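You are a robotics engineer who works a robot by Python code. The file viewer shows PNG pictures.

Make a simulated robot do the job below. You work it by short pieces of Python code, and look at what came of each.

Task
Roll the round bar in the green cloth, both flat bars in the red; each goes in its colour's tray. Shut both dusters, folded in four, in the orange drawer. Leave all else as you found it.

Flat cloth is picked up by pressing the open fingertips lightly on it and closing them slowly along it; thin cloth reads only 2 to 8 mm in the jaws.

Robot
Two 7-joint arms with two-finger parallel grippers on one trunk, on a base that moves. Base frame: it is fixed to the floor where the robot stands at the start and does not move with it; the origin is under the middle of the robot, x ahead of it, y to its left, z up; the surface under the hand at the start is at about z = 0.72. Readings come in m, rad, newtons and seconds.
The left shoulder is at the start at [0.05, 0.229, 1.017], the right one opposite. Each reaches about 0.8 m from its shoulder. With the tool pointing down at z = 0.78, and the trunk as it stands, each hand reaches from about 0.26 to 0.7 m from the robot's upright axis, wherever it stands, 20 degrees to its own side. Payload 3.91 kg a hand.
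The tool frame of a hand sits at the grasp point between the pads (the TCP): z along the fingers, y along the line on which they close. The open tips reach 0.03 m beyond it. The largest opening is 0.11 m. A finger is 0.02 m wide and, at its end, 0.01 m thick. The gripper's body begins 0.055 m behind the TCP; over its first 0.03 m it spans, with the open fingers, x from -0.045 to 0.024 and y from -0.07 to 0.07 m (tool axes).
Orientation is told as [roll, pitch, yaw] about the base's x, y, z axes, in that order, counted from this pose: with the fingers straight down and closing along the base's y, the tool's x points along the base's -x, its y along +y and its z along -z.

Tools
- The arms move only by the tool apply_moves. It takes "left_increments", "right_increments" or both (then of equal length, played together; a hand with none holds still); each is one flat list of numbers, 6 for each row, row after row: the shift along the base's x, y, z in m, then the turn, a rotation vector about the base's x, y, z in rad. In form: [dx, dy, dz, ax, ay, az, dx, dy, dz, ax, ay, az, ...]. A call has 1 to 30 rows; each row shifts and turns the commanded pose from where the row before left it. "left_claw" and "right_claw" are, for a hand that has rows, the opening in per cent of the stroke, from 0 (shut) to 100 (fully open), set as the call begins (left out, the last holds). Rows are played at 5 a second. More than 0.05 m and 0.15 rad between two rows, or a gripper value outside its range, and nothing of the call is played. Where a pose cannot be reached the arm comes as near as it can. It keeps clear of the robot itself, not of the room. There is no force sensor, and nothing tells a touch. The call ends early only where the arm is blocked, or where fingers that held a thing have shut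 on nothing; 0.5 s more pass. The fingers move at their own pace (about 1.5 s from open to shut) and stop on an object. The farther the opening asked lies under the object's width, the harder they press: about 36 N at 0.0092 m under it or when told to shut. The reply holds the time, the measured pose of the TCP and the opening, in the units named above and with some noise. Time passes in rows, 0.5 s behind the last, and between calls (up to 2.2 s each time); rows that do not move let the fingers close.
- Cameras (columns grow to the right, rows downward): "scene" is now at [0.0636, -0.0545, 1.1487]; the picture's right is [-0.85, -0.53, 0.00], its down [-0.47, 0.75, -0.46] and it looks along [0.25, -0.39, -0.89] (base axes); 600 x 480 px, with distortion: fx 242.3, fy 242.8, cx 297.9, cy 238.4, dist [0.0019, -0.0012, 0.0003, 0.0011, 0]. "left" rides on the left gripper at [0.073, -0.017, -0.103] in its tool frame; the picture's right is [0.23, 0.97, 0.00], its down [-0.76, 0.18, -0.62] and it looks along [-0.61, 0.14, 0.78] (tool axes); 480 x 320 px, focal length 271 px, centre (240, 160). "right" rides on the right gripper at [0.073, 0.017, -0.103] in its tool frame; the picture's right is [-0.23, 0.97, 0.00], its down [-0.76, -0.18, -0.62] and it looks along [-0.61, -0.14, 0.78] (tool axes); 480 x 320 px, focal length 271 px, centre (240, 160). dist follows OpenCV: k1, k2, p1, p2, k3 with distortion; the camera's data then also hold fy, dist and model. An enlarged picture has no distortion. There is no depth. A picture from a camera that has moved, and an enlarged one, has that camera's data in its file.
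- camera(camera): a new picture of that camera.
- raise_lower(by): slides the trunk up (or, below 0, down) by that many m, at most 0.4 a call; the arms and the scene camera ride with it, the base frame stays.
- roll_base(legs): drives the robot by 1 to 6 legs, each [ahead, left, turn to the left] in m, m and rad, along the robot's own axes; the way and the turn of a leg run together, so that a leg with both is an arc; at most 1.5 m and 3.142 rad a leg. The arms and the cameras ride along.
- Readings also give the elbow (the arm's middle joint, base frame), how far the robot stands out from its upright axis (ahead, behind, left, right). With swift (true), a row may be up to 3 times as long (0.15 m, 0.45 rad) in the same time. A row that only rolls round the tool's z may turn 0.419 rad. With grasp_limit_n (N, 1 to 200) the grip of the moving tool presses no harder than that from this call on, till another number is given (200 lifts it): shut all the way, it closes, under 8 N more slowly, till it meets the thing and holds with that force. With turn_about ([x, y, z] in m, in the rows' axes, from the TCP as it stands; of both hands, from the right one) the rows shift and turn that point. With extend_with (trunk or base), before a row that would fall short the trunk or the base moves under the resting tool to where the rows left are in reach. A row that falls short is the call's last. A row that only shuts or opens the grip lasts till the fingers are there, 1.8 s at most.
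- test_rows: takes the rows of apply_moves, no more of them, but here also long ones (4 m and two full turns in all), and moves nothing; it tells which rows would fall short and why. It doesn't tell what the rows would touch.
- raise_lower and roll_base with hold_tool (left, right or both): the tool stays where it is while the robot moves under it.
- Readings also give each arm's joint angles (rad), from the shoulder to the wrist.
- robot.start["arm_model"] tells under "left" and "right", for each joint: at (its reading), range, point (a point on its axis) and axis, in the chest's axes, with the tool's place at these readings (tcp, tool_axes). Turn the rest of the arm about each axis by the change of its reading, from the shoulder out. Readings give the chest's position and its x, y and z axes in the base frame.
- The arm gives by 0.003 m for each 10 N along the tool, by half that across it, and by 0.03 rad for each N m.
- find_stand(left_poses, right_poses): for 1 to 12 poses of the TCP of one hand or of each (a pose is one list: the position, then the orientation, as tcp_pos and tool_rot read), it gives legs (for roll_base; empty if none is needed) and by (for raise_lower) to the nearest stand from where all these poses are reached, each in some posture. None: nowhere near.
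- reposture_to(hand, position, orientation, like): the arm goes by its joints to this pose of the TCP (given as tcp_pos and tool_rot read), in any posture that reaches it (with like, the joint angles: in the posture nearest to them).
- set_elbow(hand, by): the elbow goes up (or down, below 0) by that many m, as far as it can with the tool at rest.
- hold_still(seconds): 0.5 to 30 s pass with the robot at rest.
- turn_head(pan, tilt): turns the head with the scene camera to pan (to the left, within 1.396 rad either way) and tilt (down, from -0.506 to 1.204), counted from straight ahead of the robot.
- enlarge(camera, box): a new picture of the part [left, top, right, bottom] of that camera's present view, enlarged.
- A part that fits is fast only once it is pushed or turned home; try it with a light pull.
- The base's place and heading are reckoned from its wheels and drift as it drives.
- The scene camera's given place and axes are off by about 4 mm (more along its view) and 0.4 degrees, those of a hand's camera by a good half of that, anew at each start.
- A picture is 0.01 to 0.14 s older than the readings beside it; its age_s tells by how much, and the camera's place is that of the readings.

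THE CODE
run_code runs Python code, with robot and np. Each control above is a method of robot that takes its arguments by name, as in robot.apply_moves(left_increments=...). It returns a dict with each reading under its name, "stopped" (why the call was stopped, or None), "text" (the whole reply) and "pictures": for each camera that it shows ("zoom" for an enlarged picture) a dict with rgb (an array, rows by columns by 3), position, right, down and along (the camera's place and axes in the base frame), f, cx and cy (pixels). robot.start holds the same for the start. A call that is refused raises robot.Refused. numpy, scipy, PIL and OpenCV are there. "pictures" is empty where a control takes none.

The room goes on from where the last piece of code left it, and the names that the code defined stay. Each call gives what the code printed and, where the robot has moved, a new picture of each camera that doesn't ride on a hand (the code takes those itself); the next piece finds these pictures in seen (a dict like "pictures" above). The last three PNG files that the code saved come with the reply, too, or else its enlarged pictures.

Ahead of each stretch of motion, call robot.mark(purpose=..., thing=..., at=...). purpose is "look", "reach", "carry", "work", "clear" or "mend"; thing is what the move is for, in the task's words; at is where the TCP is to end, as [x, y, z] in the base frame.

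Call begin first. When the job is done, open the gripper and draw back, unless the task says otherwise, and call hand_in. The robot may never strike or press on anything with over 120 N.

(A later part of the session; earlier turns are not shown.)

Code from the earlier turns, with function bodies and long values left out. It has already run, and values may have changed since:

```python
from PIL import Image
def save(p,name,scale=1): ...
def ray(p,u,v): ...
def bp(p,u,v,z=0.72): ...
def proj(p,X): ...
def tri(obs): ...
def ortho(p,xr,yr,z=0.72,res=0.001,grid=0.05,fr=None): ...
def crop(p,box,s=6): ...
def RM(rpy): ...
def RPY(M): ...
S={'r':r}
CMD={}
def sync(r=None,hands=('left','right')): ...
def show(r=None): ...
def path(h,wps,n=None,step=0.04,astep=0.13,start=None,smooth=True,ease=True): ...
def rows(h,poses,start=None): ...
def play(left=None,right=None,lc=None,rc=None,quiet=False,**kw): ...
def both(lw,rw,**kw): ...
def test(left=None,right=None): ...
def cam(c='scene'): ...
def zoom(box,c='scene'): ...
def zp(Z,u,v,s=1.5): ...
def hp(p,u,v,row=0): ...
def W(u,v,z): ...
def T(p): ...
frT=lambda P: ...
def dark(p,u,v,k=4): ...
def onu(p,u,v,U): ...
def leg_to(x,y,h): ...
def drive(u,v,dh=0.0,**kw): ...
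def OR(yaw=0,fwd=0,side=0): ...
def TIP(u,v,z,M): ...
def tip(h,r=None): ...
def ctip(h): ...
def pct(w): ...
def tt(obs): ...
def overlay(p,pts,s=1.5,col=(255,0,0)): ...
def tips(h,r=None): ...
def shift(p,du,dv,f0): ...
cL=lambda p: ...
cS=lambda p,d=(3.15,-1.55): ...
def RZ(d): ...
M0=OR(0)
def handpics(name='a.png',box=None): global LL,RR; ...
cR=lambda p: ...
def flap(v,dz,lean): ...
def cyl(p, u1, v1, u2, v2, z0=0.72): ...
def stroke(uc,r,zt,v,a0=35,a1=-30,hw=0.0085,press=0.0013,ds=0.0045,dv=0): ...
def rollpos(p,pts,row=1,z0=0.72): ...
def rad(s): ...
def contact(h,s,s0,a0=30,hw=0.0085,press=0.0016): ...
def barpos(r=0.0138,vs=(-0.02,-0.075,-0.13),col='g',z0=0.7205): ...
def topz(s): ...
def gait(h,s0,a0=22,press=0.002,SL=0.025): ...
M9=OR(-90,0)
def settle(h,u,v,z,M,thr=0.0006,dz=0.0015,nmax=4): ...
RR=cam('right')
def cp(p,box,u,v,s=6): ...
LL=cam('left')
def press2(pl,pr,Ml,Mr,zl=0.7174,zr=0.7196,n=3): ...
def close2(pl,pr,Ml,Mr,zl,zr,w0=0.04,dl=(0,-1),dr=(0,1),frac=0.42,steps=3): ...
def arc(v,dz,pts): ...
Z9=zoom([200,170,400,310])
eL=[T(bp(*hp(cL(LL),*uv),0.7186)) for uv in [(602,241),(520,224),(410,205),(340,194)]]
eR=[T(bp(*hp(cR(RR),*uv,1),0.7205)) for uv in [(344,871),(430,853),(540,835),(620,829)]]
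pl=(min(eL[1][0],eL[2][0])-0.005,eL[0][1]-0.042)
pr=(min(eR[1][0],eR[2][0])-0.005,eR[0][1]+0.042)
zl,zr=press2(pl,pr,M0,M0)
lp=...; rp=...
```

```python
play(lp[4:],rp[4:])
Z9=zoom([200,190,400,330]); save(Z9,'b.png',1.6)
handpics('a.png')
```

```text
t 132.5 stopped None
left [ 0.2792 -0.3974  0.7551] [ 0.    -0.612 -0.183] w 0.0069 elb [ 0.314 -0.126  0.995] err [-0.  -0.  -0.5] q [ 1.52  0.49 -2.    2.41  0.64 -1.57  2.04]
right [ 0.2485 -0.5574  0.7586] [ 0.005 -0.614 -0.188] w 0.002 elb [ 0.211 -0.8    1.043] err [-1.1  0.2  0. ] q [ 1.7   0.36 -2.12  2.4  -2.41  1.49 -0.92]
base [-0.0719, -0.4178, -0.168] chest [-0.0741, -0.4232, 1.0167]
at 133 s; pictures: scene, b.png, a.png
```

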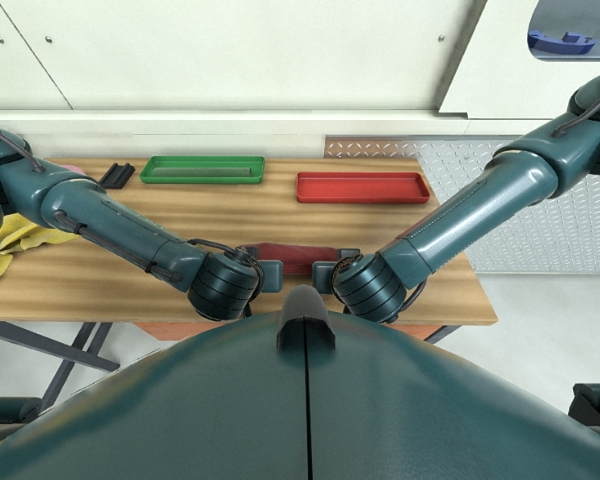

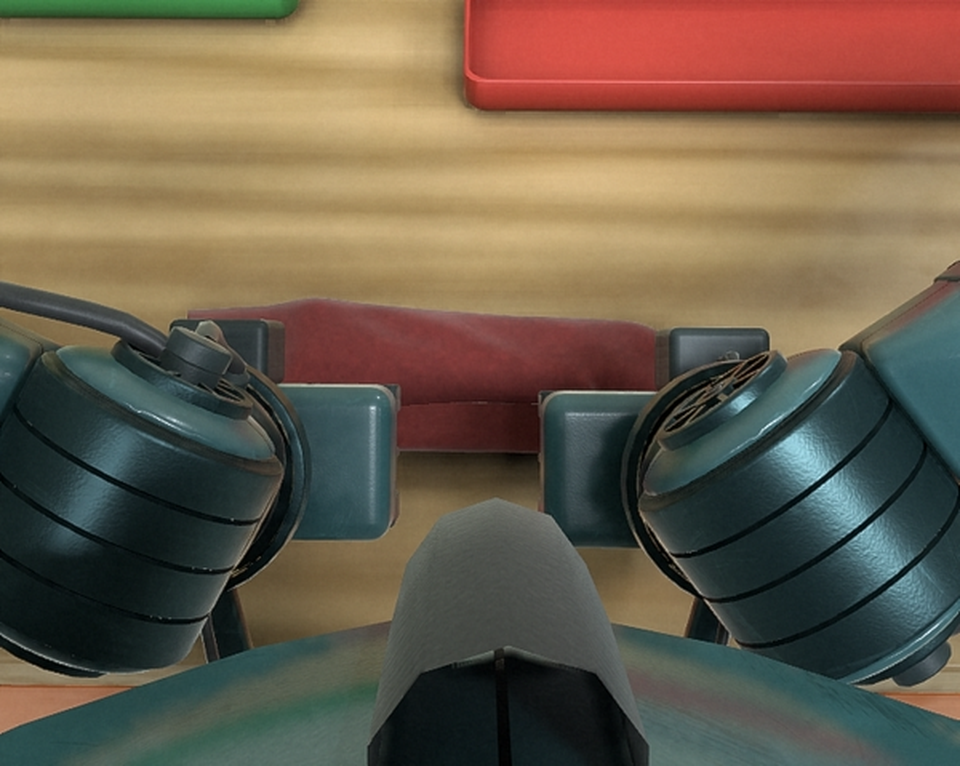

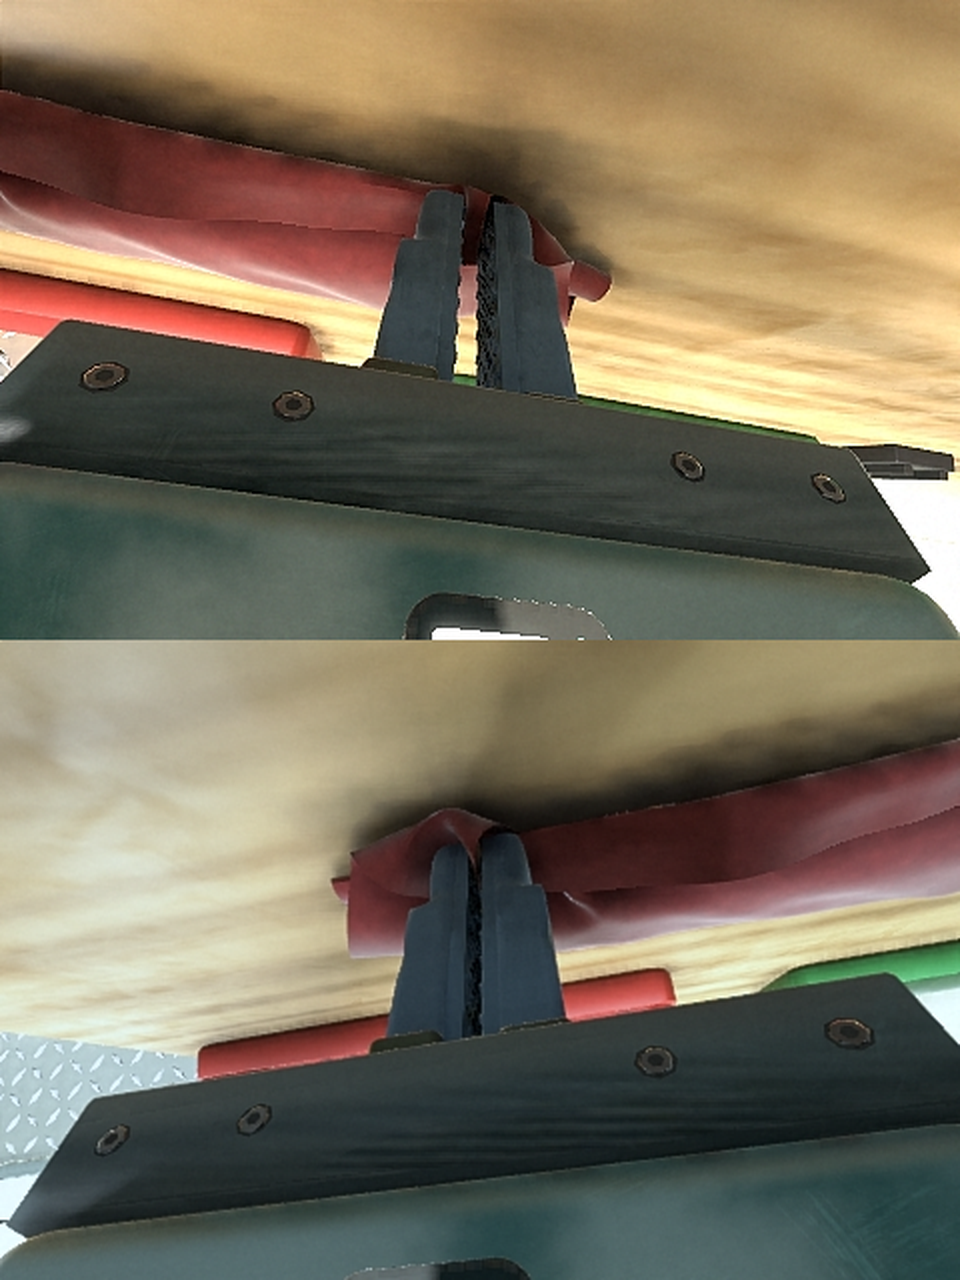

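```python
Ma=OR(0,35)
play([TIP(0.357,-0.340,0.729,Ma)],[TIP(0.357,-0.503,0.732,Ma)],quiet=True)
robot.mark(purpose="reach",thing="red roll",at=list(TIP(0.407,-0.421,0.725,M9)[0]))
play([CMD['left']],[CMD['right']],lc=pct(0.026),rc=pct(0.026),quiet=True)
lp,rp=both([TIP(0.343,-0.338,0.74,OR(0,30)),TIP(0.345,-0.30,0.78,OR(0,15)),TIP(0.37,-0.17,0.82,OR(0,0))],[TIP(0.343,-0.505,0.743,OR(0,30)),TIP(0.35,-0.495,0.785,OR(-15,15)),TIP(0.405,-0.421,0.778,M9)],step=0.03)
print(len(lp),test(lp,rp))
play(lp,rp)
Z9=zoom([200,190,400,330]); save(Z9,'b.png',1.6)
RR=cam('right'); save(RR,'a.png',2)
```

```text
16 every row is in reach
t 137.7 stopped None
left [ 0.3323 -0.2343  0.8496] [ 0.     0.002 -0.185] w 0.0257 elb [0.205 0.038 1.044] err [-0.6  0.1 -0.4] q [ 1.78  1.14 -1.73  2.17  1.66 -1.55  1.01]
right [ 0.3213 -0.4878  0.8082] [ 0.     0.    -1.756] w 0.0257 elb [ 0.225 -0.769  1.04 ] err [-0.5 -0.2  0.2] q [ 1.66  0.26 -1.72  1.75 -1.51  1.43 -0.08]
base [-0.0719, -0.4178, -0.168] chest [-0.074, -0.4232, 1.0159]
at 138 s; pictures: scene, b.png, a.png
```

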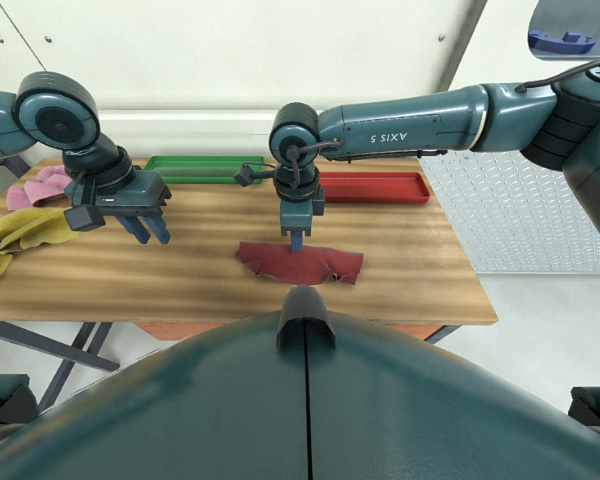

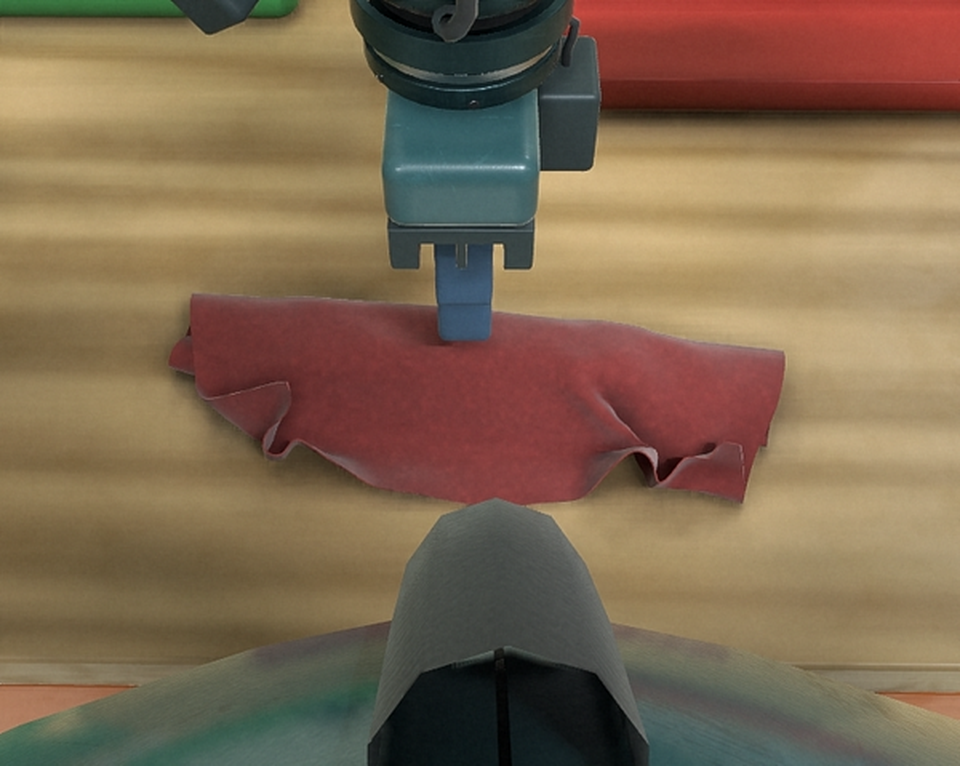

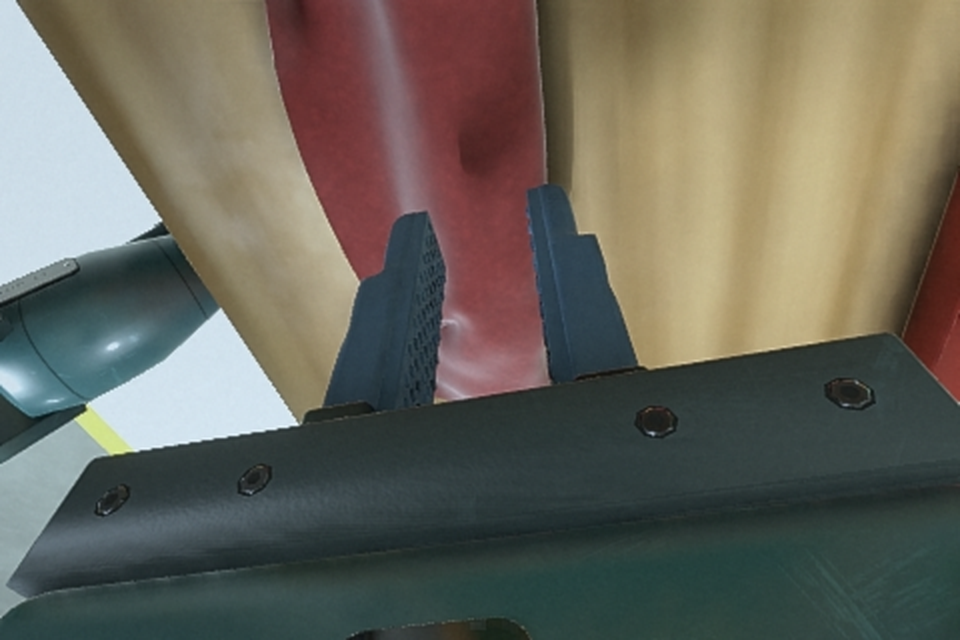

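```python
Rc=cR(RR)
print('far',[T(bp(*hp(Rc,*uv),0.742)).round(4) for uv in [(537,2),(543,100),(546,180),(548,380)]])
print('ridge',[T(bp(*hp(Rc,*uv),0.745)).round(4) for uv in [(377,2),(395,100),(410,200)]])
print('hem',[T(bp(*hp(Rc,*uv),0.722)).round(4) for uv in [(266,2),(285,110),(355,275)]])
print('far scene',[T(bp(*zp(Z9,*uv,1.6),0.745)).round(4) for uv in [(192,294),(320,297),(430,307),(500,314),(620,324),(785,352)]])
Image.fromarray(ortho(Z9,(0.30,0.50),(-0.60,-0.25),z=0.74,res=0.0004,grid=0.02,fr=frT)).save('a.png')
Z10=zoom([270,225,330,275]); save(Z10,'b.png',1.5)
```

```text
far [array([ 0.429 , -0.3744,  0.742 ]), array([ 0.4263, -0.4003,  0.742 ]), array([ 0.4229, -0.4259,  0.742 ]), array([ 0.4084, -0.5182,  0.742 ])]
ridge [array([ 0.3872, -0.3641,  0.745 ]), array([ 0.3834, -0.3892,  0.745 ]), array([ 0.3775, -0.421 ,  0.745 ])]
hem [array([ 0.3496, -0.3585,  0.722 ]), array([ 0.3405, -0.3895,  0.722 ]), array([ 0.3381, -0.4585,  0.722 ])]
far scene [array([ 0.4293, -0.2994,  0.745 ]), array([ 0.4282, -0.3574,  0.745 ]), array([ 0.423 , -0.4071,  0.745 ]), array([ 0.4194, -0.4385,  0.745 ]), array([ 0.4144, -0.4916,  0.745 ]), array([ 0.4001, -0.5623,  0.745 ])]
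at 138 s; pictures: a.png, b.png
```

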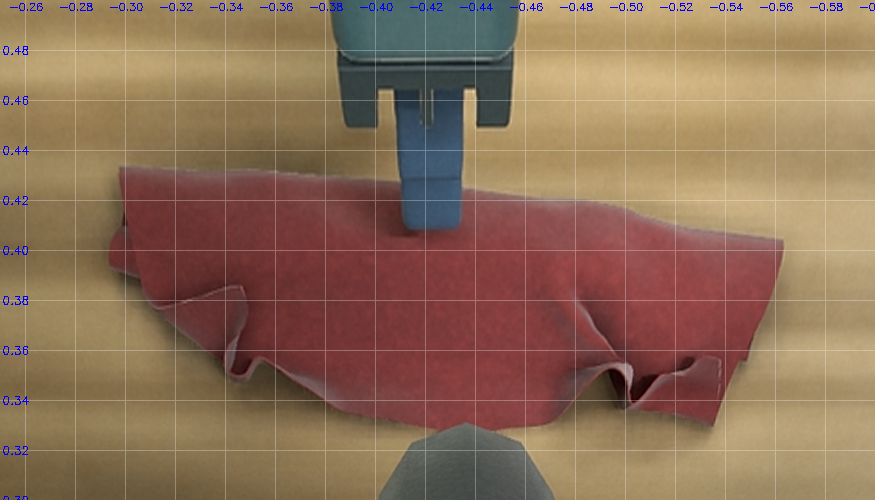

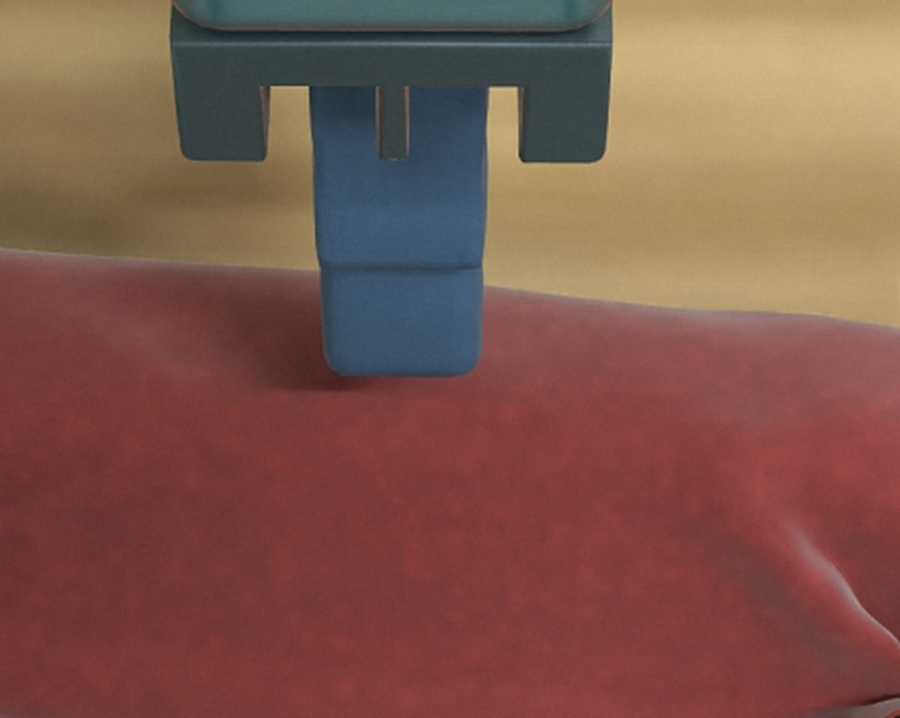

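```python
Mg=OR(-93.5,0)
play(None,path('right',[TIP(0.403,-0.4215,0.762,Mg)],n=2),rc=pct(0.07),quiet=True)
print(S['r']['right_gripper_width'])
play(None,path('right',[TIP(0.403,-0.4215,0.7255,Mg)],n=4),quiet=True)
print(tip('right'),S['r']['right_gripper_width'])
RR=cam('right'); save(RR,'a.png',2)
play(None,[CMD['right']],rc=0)
RR=cam('right'); save(RR,'c.png',2)
Z9=zoom([200,190,400,330]); save(Z9,'b.png',1.6)
```

```text
0.07
[ 0.40266231 -0.42140631  0.72550006] 0.07
t 141.0 stopped None
left [ 0.3322 -0.2344  0.8497] [ 0.     0.    -0.185] w 0.0257 elb [0.205 0.038 1.044] err [-0.7  0.  -0.3] q [ 1.78  1.13 -1.73  2.17  1.66 -1.55  1.01]
right [ 0.3197 -0.4878  0.756 ] [ 0.     0.    -1.815] w 0.031 elb [ 0.227 -0.766  1.012] err [-0.  -0.1  0.5] q [ 1.57  0.25 -1.79  1.74 -1.61  1.35 -0.01]
base [-0.0719, -0.4178, -0.168] chest [-0.074, -0.4231, 1.0159]
at 141 s; pictures: scene, a.png, c.png, b.png
```

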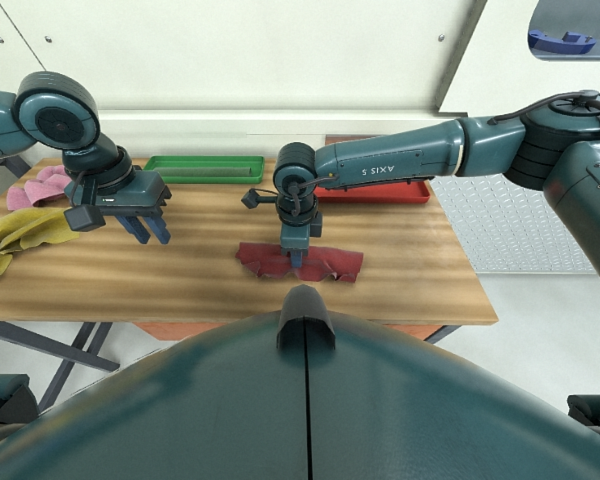

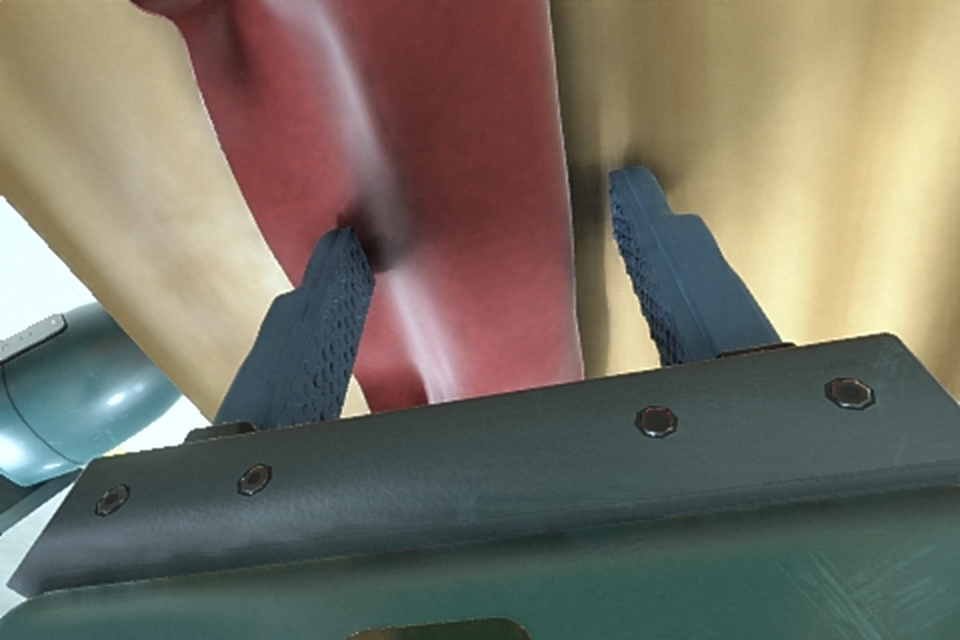

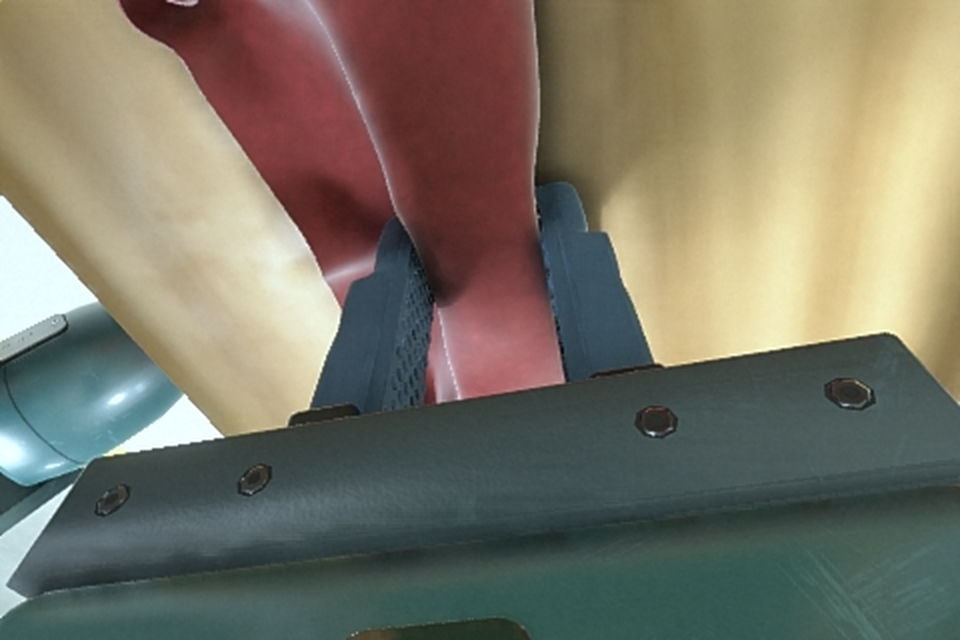

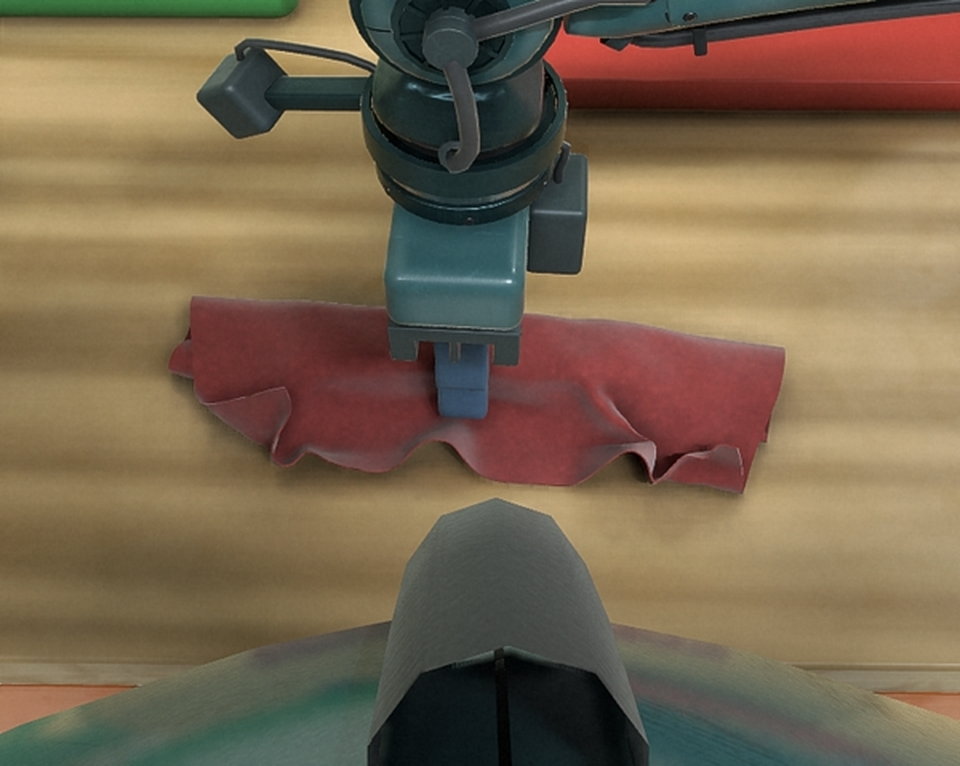

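```python
Z10=zoom([280,150,450,230]); save(Z10,'c.png',1.6)
robot.mark(purpose="carry",thing="red roll",at=list(TIP(0.618,-0.595,0.728,M9)[0]))
rp=path('right',[TIP(0.405,-0.423,0.765,Mg),TIP(0.48,-0.49,0.80,OR(-92,2))],step=0.025)
play(None,rp)
RR=cam('right'); save(RR,'a.png',2)
Z9=zoom([240,130,440,290]); save(Z9,'b.png',1.6)
```

```text
t 143.6 stopped None
left [ 0.3327 -0.2345  0.8496] [ 0.     0.002 -0.185] w 0.0257 elb [0.205 0.038 1.045] err [-0.2 -0.1 -0.4] q [ 1.78  1.13 -1.73  2.17  1.66 -1.55  1.01]
right [ 0.3813 -0.5692  0.8307] [ 0.033  0.004 -1.785] w 0.0307 elb [ 0.203 -0.813  1.049] err [-0.6 -0.3  0.7] q [ 1.69  0.42 -1.72  1.63 -1.5   1.45 -0.33]
base [-0.0719, -0.4178, -0.168] chest [-0.0735, -0.4231, 1.0169]
at 144 s; pictures: scene, c.png, a.png, b.png
```

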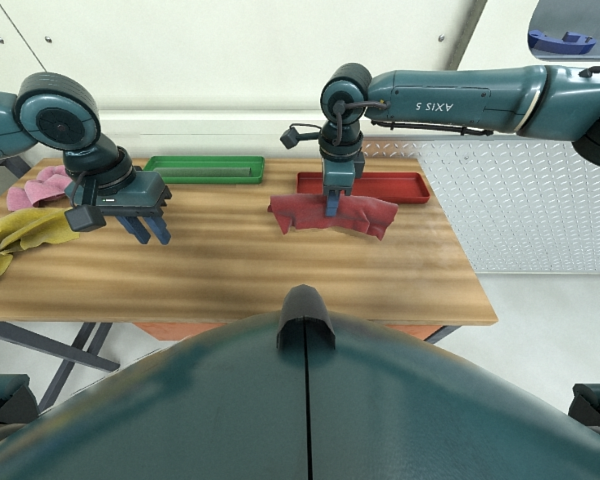

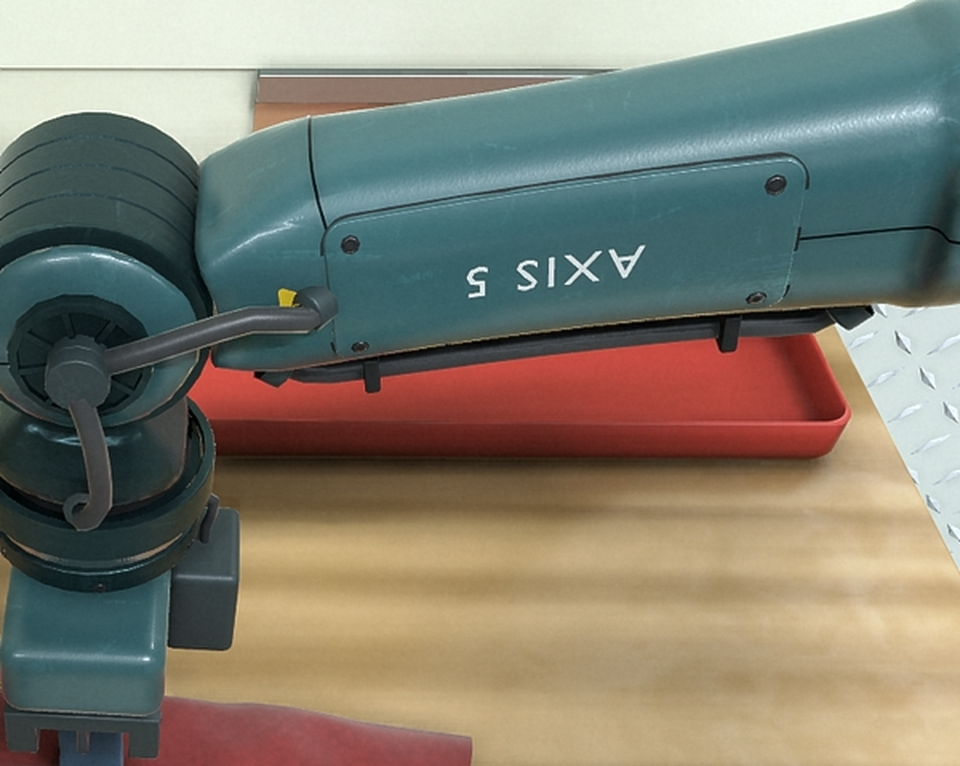

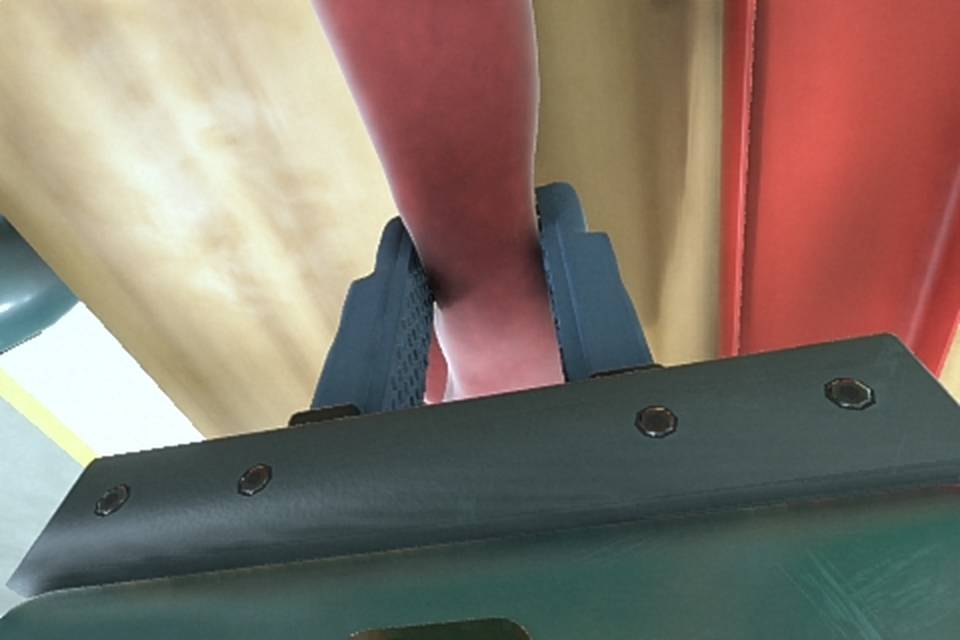

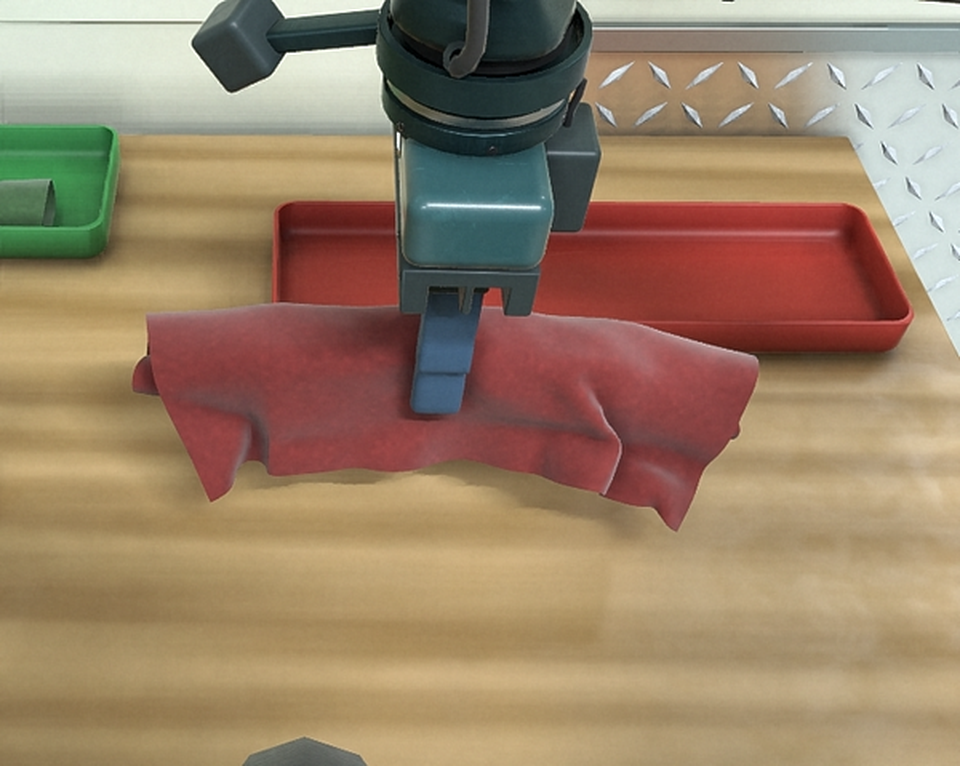

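```python
print('tray rim',[T(bp(*zp(Z9,*uv,1.6),0.742)).round(4) for uv in [(275,215),(560,203),(862,215),(912,312),(800,323)]],T(bp(*zp(Z9,800,352,1.6),0.72)))
print('bundle ends',[T(bp(*zp(Z9,*uv,1.6),0.81)).round(4) for uv in [(133,380),(758,370)]],'finger',T(bp(*zp(Z9,436,412,1.6),0.80)),tip('right'))
print('tray near (hand)',[T(bp(*hp(cR(RR),*uv),0.742)).round(4) for uv in [(748,2),(735,350)]])
wp=[TIP(0.60,-0.575,0.80,OR(-90.5,6)),TIP(0.658,-0.592,0.785,OR(-90,9)),TIP(0.655,-0.592,0.760,OR(-90,8)),TIP(0.638,-0.592,0.742,OR(-90,4)),TIP(0.617,-0.592,0.733,OR(-90,0))]
rp=path('right',wp,step=0.018)
print(len(rp),test(None,rp))
```

```text
tray rim [array([ 0.6671, -0.4203,  0.742 ]), array([ 0.68  , -0.5875,  0.742 ]), array([ 0.6704, -0.7613,  0.742 ]), array([ 0.5868, -0.763 ,  0.742 ]), array([ 0.5776, -0.7006,  0.742 ])] [ 0.57864266 -0.7085732   0.72      ]
bundle ends [array([ 0.4632, -0.3625,  0.81  ]), array([ 0.4719, -0.6305,  0.81  ])] finger [ 0.45526814 -0.49209854  0.8       ] [ 0.47937411 -0.4903498   0.80071657]
tray near (hand) [array([ 0.5719, -0.4651,  0.742 ]), array([ 0.5702, -0.6155,  0.742 ])]
18 every row is in reach
at 144 s; pictures: scene
```

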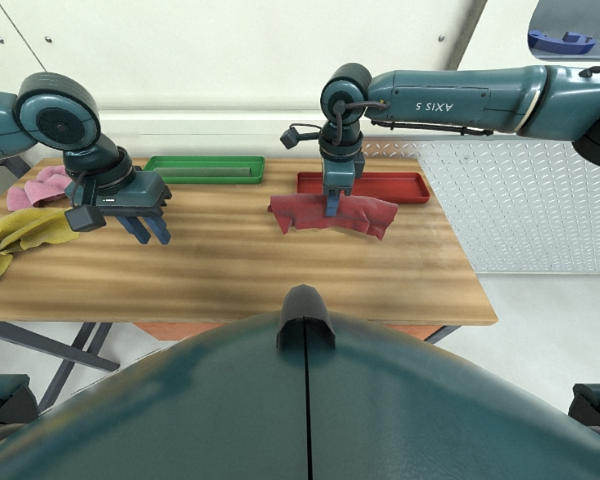

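```python
VT=-0.586
wp=[TIP(0.595,-0.57,0.803,OR(-90,6)),TIP(0.655,VT,0.787,OR(-89,9)),TIP(0.652,VT,0.760,OR(-89,8)),TIP(0.634,VT,0.742,OR(-89,4)),TIP(0.613,VT,0.733,OR(-89,0))]
rp=path('right',wp,step=0.018)
play(None,rp)
RR=cam('right'); save(RR,'a.png',2)
Z9=zoom([280,140,450,240]); save(Z9,'b.png',1.6)
```

```text
t 148.0 stopped None
left [ 0.3327 -0.2344  0.8495] [ 0.     0.002 -0.185] w 0.0257 elb [0.205 0.038 1.045] err [-0.2  0.  -0.5] q [ 1.78  1.13 -1.73  2.17  1.66 -1.55  1.01]
right [ 0.4967 -0.6876  0.7635] [ 0.     0.    -1.737] w 0.0307 elb [ 0.217 -0.789  0.999] err [0.4 0.  0.5] q [ 1.52  0.33 -1.71  0.92 -1.51  1.42 -0.99]
base [-0.0719, -0.4178, -0.168] chest [-0.0736, -0.4231, 1.0169]
at 148 s; pictures: scene, a.png, b.png
```

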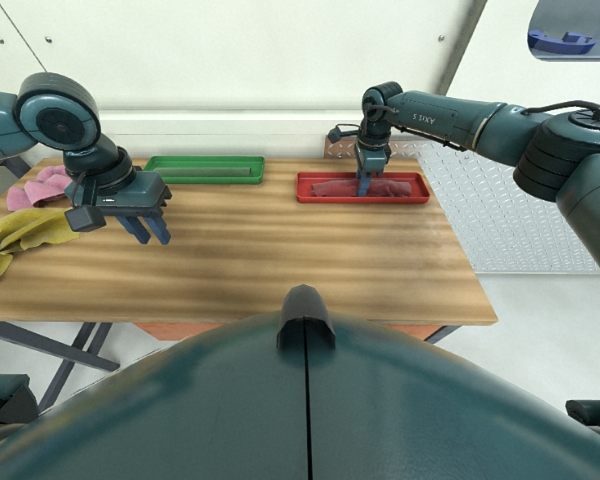

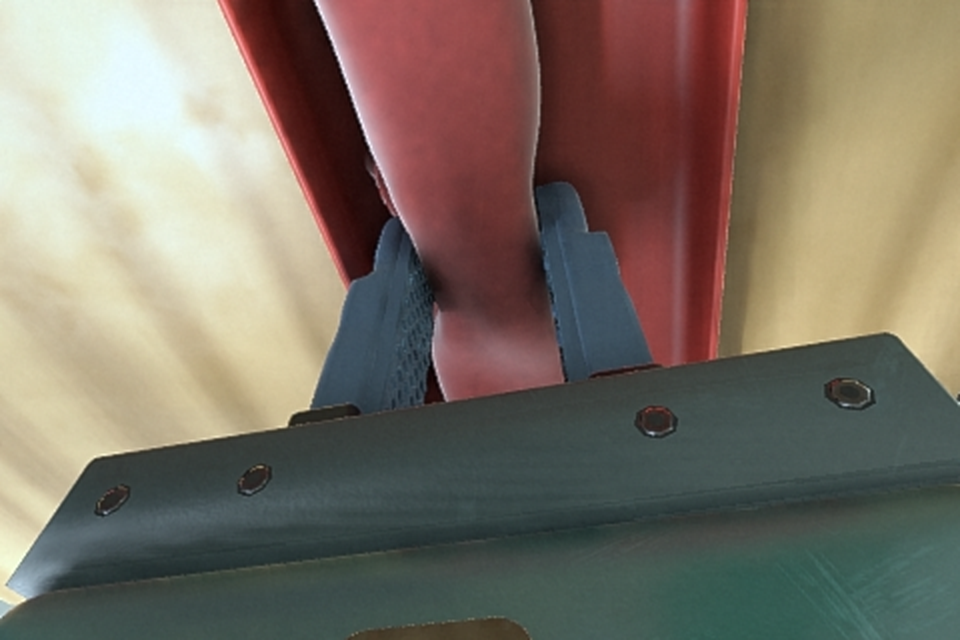

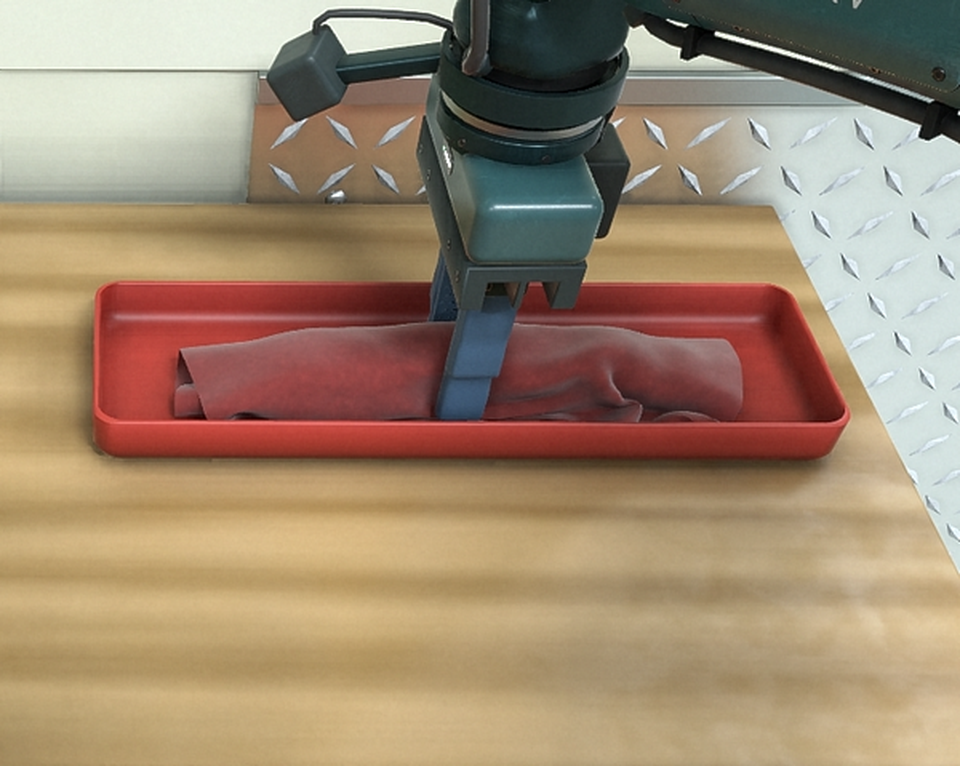

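```python
Mg=OR(-89,0)
z=settle('right',0.6105,VT,0.7305,Mg,thr=0.001)
robot.mark(purpose="clear",thing="red roll",at=list(TIP(0.60,VT,0.80,Mg)[0]))
play(None,[TIP(0.6105,VT,z+0.0005,Mg)],rc=pct(0.042),quiet=True)
play(None,path('right',[TIP(0.6105,VT,0.765,Mg),TIP(0.595,VT+0.02,0.815,OR(-86,2))],step=0.025))
RR=cam('right'); save(RR,'a.png',2)
Z9=zoom([280,140,450,240]); save(Z9,'b.png',1.6)
```

```text
0.7305 2.4
t 151.3 stopped None
left [ 0.3324 -0.2344  0.8496] [ 0.     0.002 -0.185] w 0.0257 elb [0.205 0.038 1.045] err [-0.5  0.  -0.4] q [ 1.78  1.13 -1.73  2.17  1.66 -1.55  1.01]
right [ 0.4807 -0.6641  0.8454] [ 0.033  0.002 -1.683] w 0.0416 elb [ 0.209 -0.804  1.045] err [-0.5  0.4  0.4] q [ 1.68  0.38 -1.7   1.12 -1.46  1.5  -0.91]
base [-0.0719, -0.4178, -0.168] chest [-0.0739, -0.423, 1.0167]
at 151 s; pictures: scene, a.png, b.png
```

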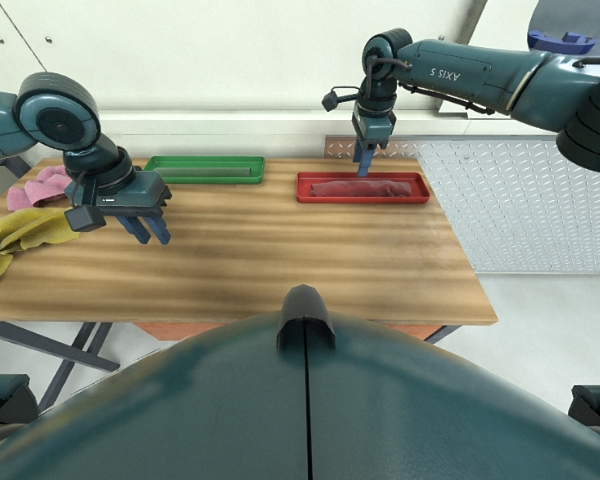

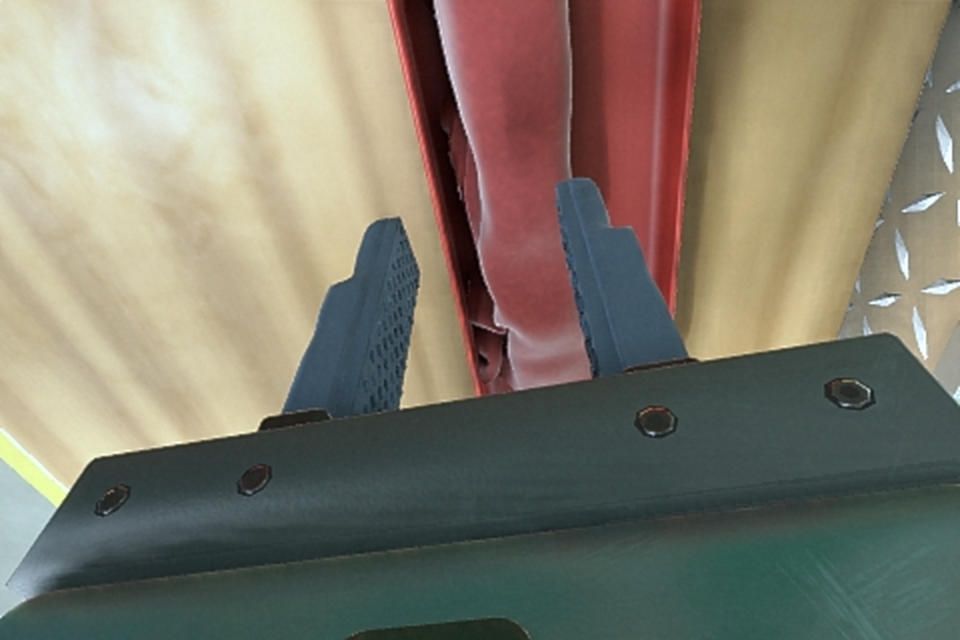

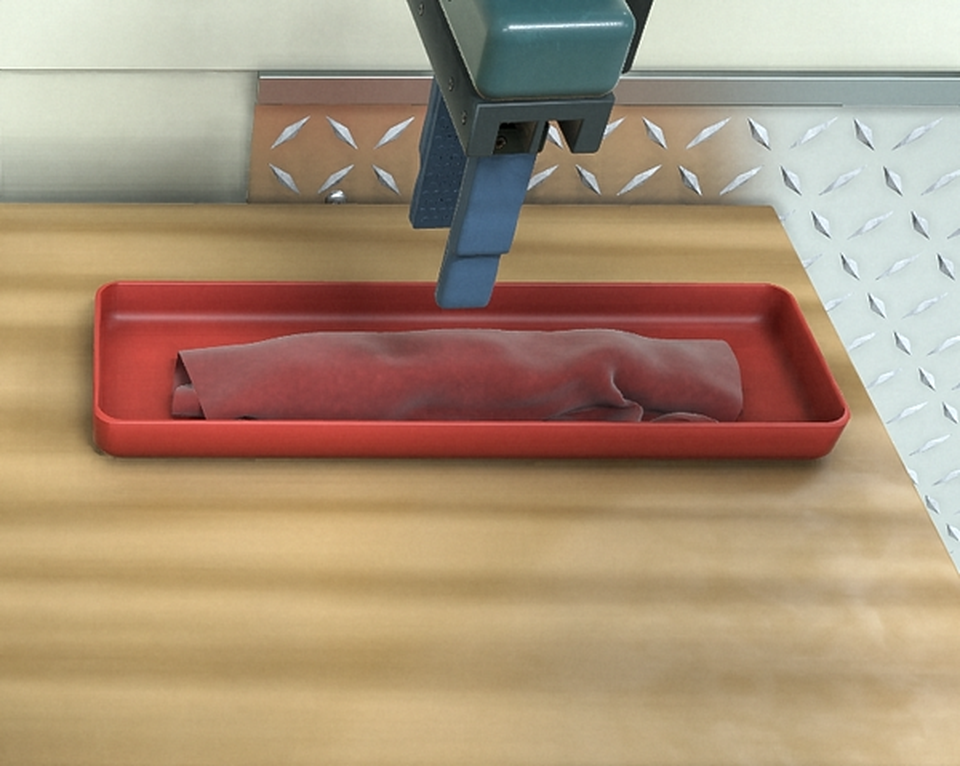

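```python
robot.mark(purpose="reach",thing="yellow duster",at=list(TIP(0.458,0.09,0.72,M0)[0]))
lp,rp=both([TIP(0.32,-0.09,0.90,OR(0,0))],[TIP(0.42,-0.52,0.84,OR(-10,0))])
print(test(lp,rp))
play(lp,rp,lc=pct(0.04),quiet=True)
r=drive(0.0,-0.075)
P11=cam()
Image.fromarray(ortho(P11,(0.2,0.85),(-0.85,0.45),res=0.00125,grid=0.05,fr=frT)).save('a.png')
ZY=zoom([105,195,245,307]); save(ZY,'b.png',2)
LL=cam('left'); save(LL,'c.png',2)
```

```text
every row is in reach
leg [-0.0026461993580129237, 0.3489415772581498, -0.014724094579423974]
t 157.8 stopped None
left [0.3588 0.1891 0.9298] [-0.003  0.    -0.196] w 0.0399 elb [0.185 0.422 1.039] err [0. 0. 0.] q [ 1.94  1.44 -1.58  2.22  1.84 -1.82  0.8 ]
right [ 0.3755 -0.2521  0.8698] [ 0.     0.001 -0.365] w 0.0416 elb [ 0.229 -0.515  1.062] err [0. 0. 0.] q [ 1.74  0.57 -1.63  1.88 -1.42  1.56 -1.65]
base [-0.0154, -0.0847, -0.177] chest [-0.0158, -0.0844, 1.0168]
at 158 s; pictures: scene, a.png, b.png, c.png
```

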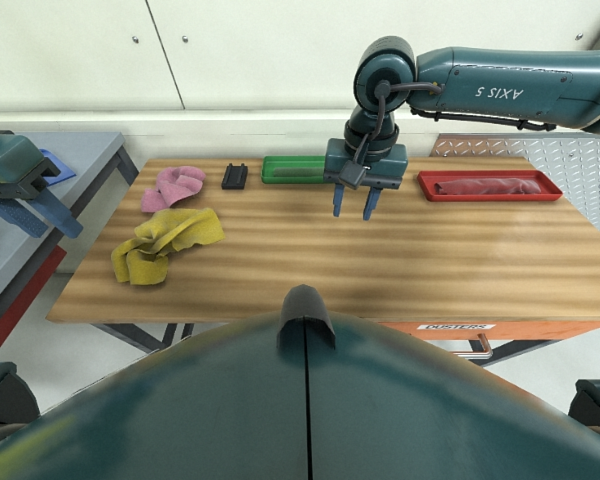

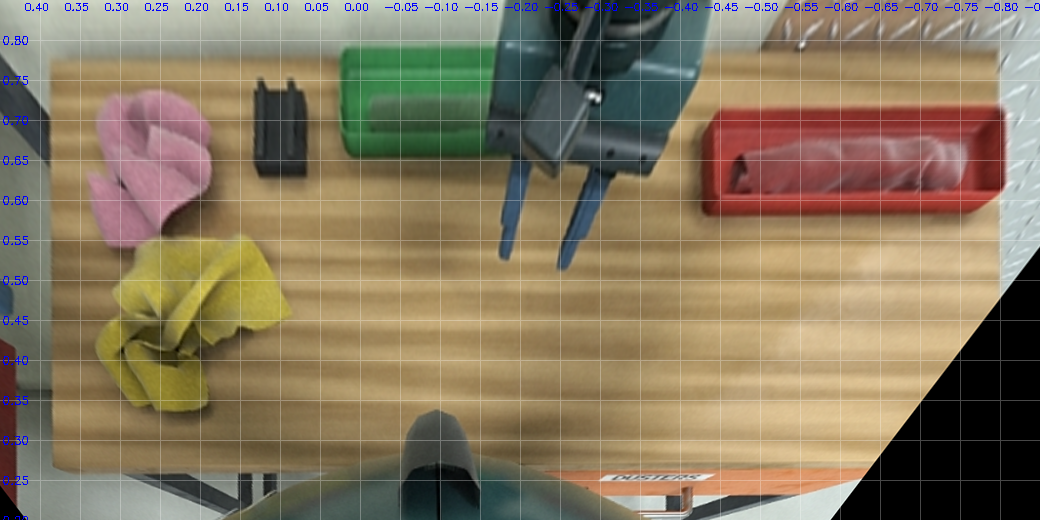

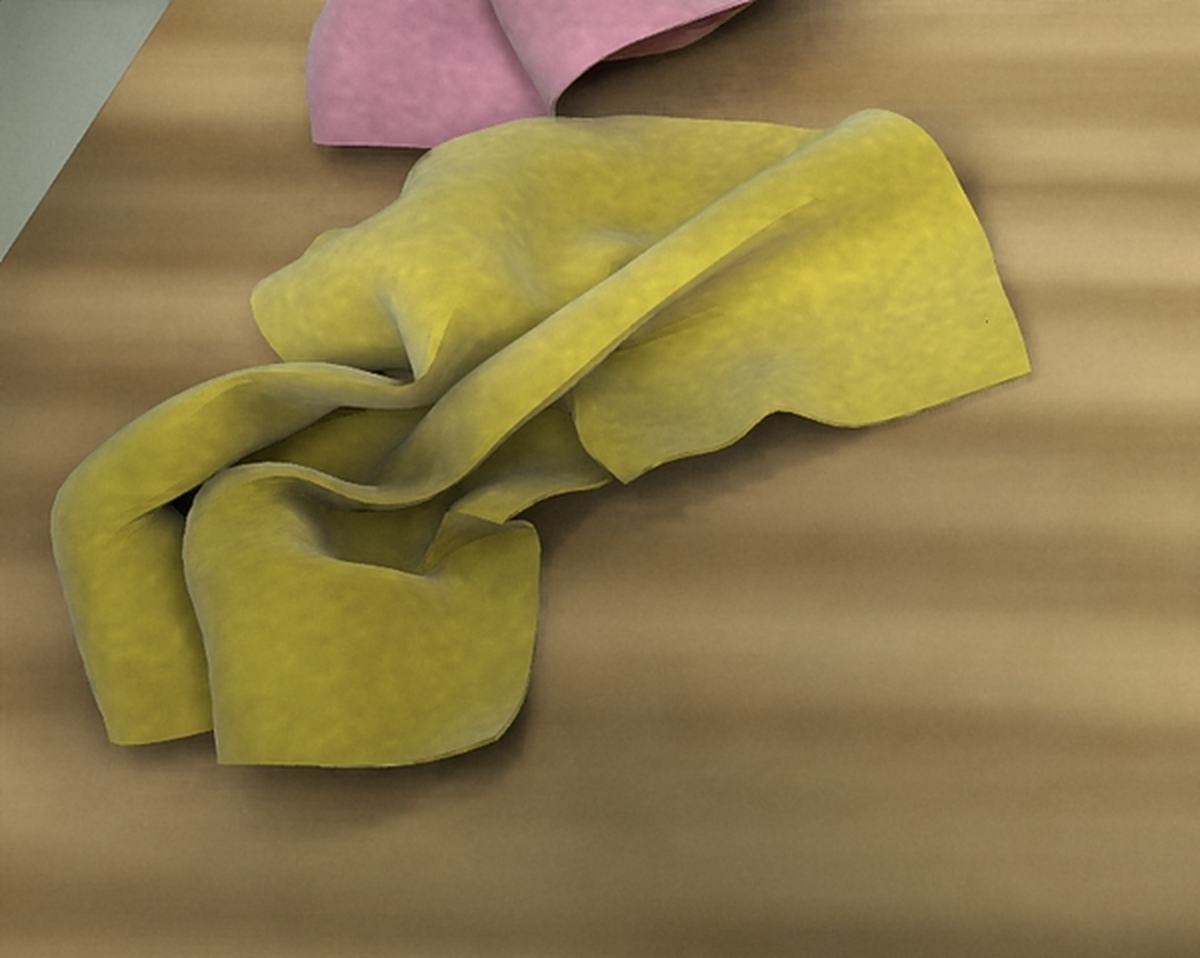

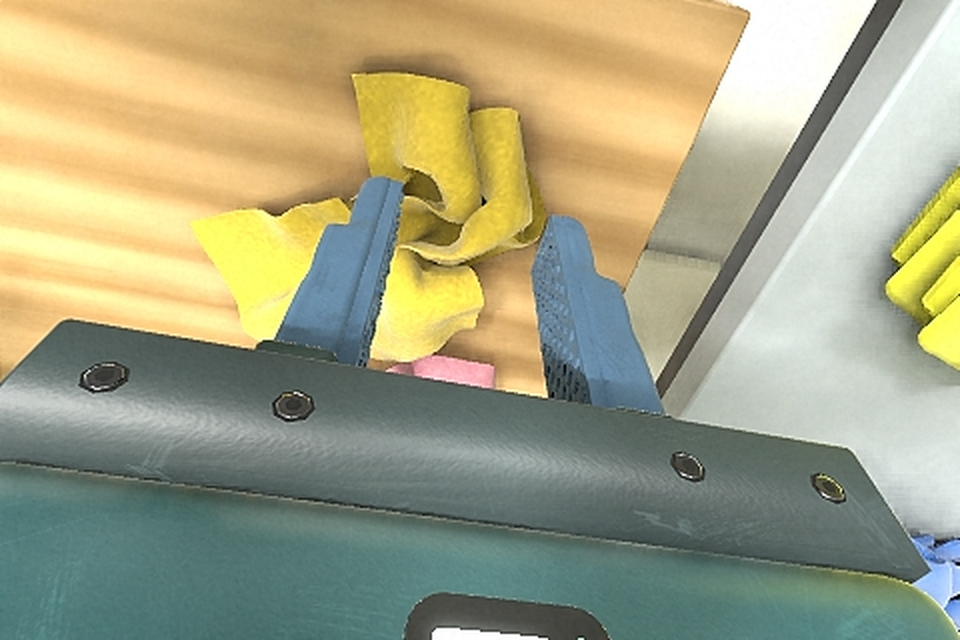

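```python
cS2=lambda p: cS(p,(2.2,-0.8))
Zc=cS2(ZY);Lc=cL(LL)
print('A',tt([zp(Zc,1030,372,2),hp(Lc,190,221)]))
print('B',tt([zp(Zc,498,740,2),hp(Lc,351,73)]))
print('BC edge',tt([zp(Zc,219,764,2),hp(Lc,468,85)]))
for nm,uv,z in [('A',(1030,372),0.72),('AB',(850,427),0.72),('AB',(940,402),0.72),('AD',(1005,290),0.722),('AD',(975,210),0.725),('B',(498,740),0.735),('BA',(530,680),0.735),('BA',(538,560),0.735),('BC',(400,764),0.74)]:
    print(nm,T(bp(*zp(Zc,*uv,2),z)).round(4))
```

```text
A (array([0.4534, 0.0905, 0.7165]), array([1.5, 1.5]))
B (array([0.3349, 0.1885, 0.7294]), array([0.9, 0.9]))
BC edge (array([0.3274, 0.2497, 0.7311]), array([1.3, 1.3]))
A [0.4526 0.0893 0.72  ]
AB [0.4339 0.1336 0.72  ]
AB [0.4423 0.1115 0.72  ]
AD [0.4801 0.1011 0.722 ]
AD [0.5076 0.1145 0.725 ]
B [0.3329 0.1849 0.735 ]
BA [0.3487 0.1829 0.735 ]
BA [0.3821 0.1925 0.735 ]
BC [0.3242 0.2017 0.74  ]
at 158 s; pictures: none, as the robot has not moved
```

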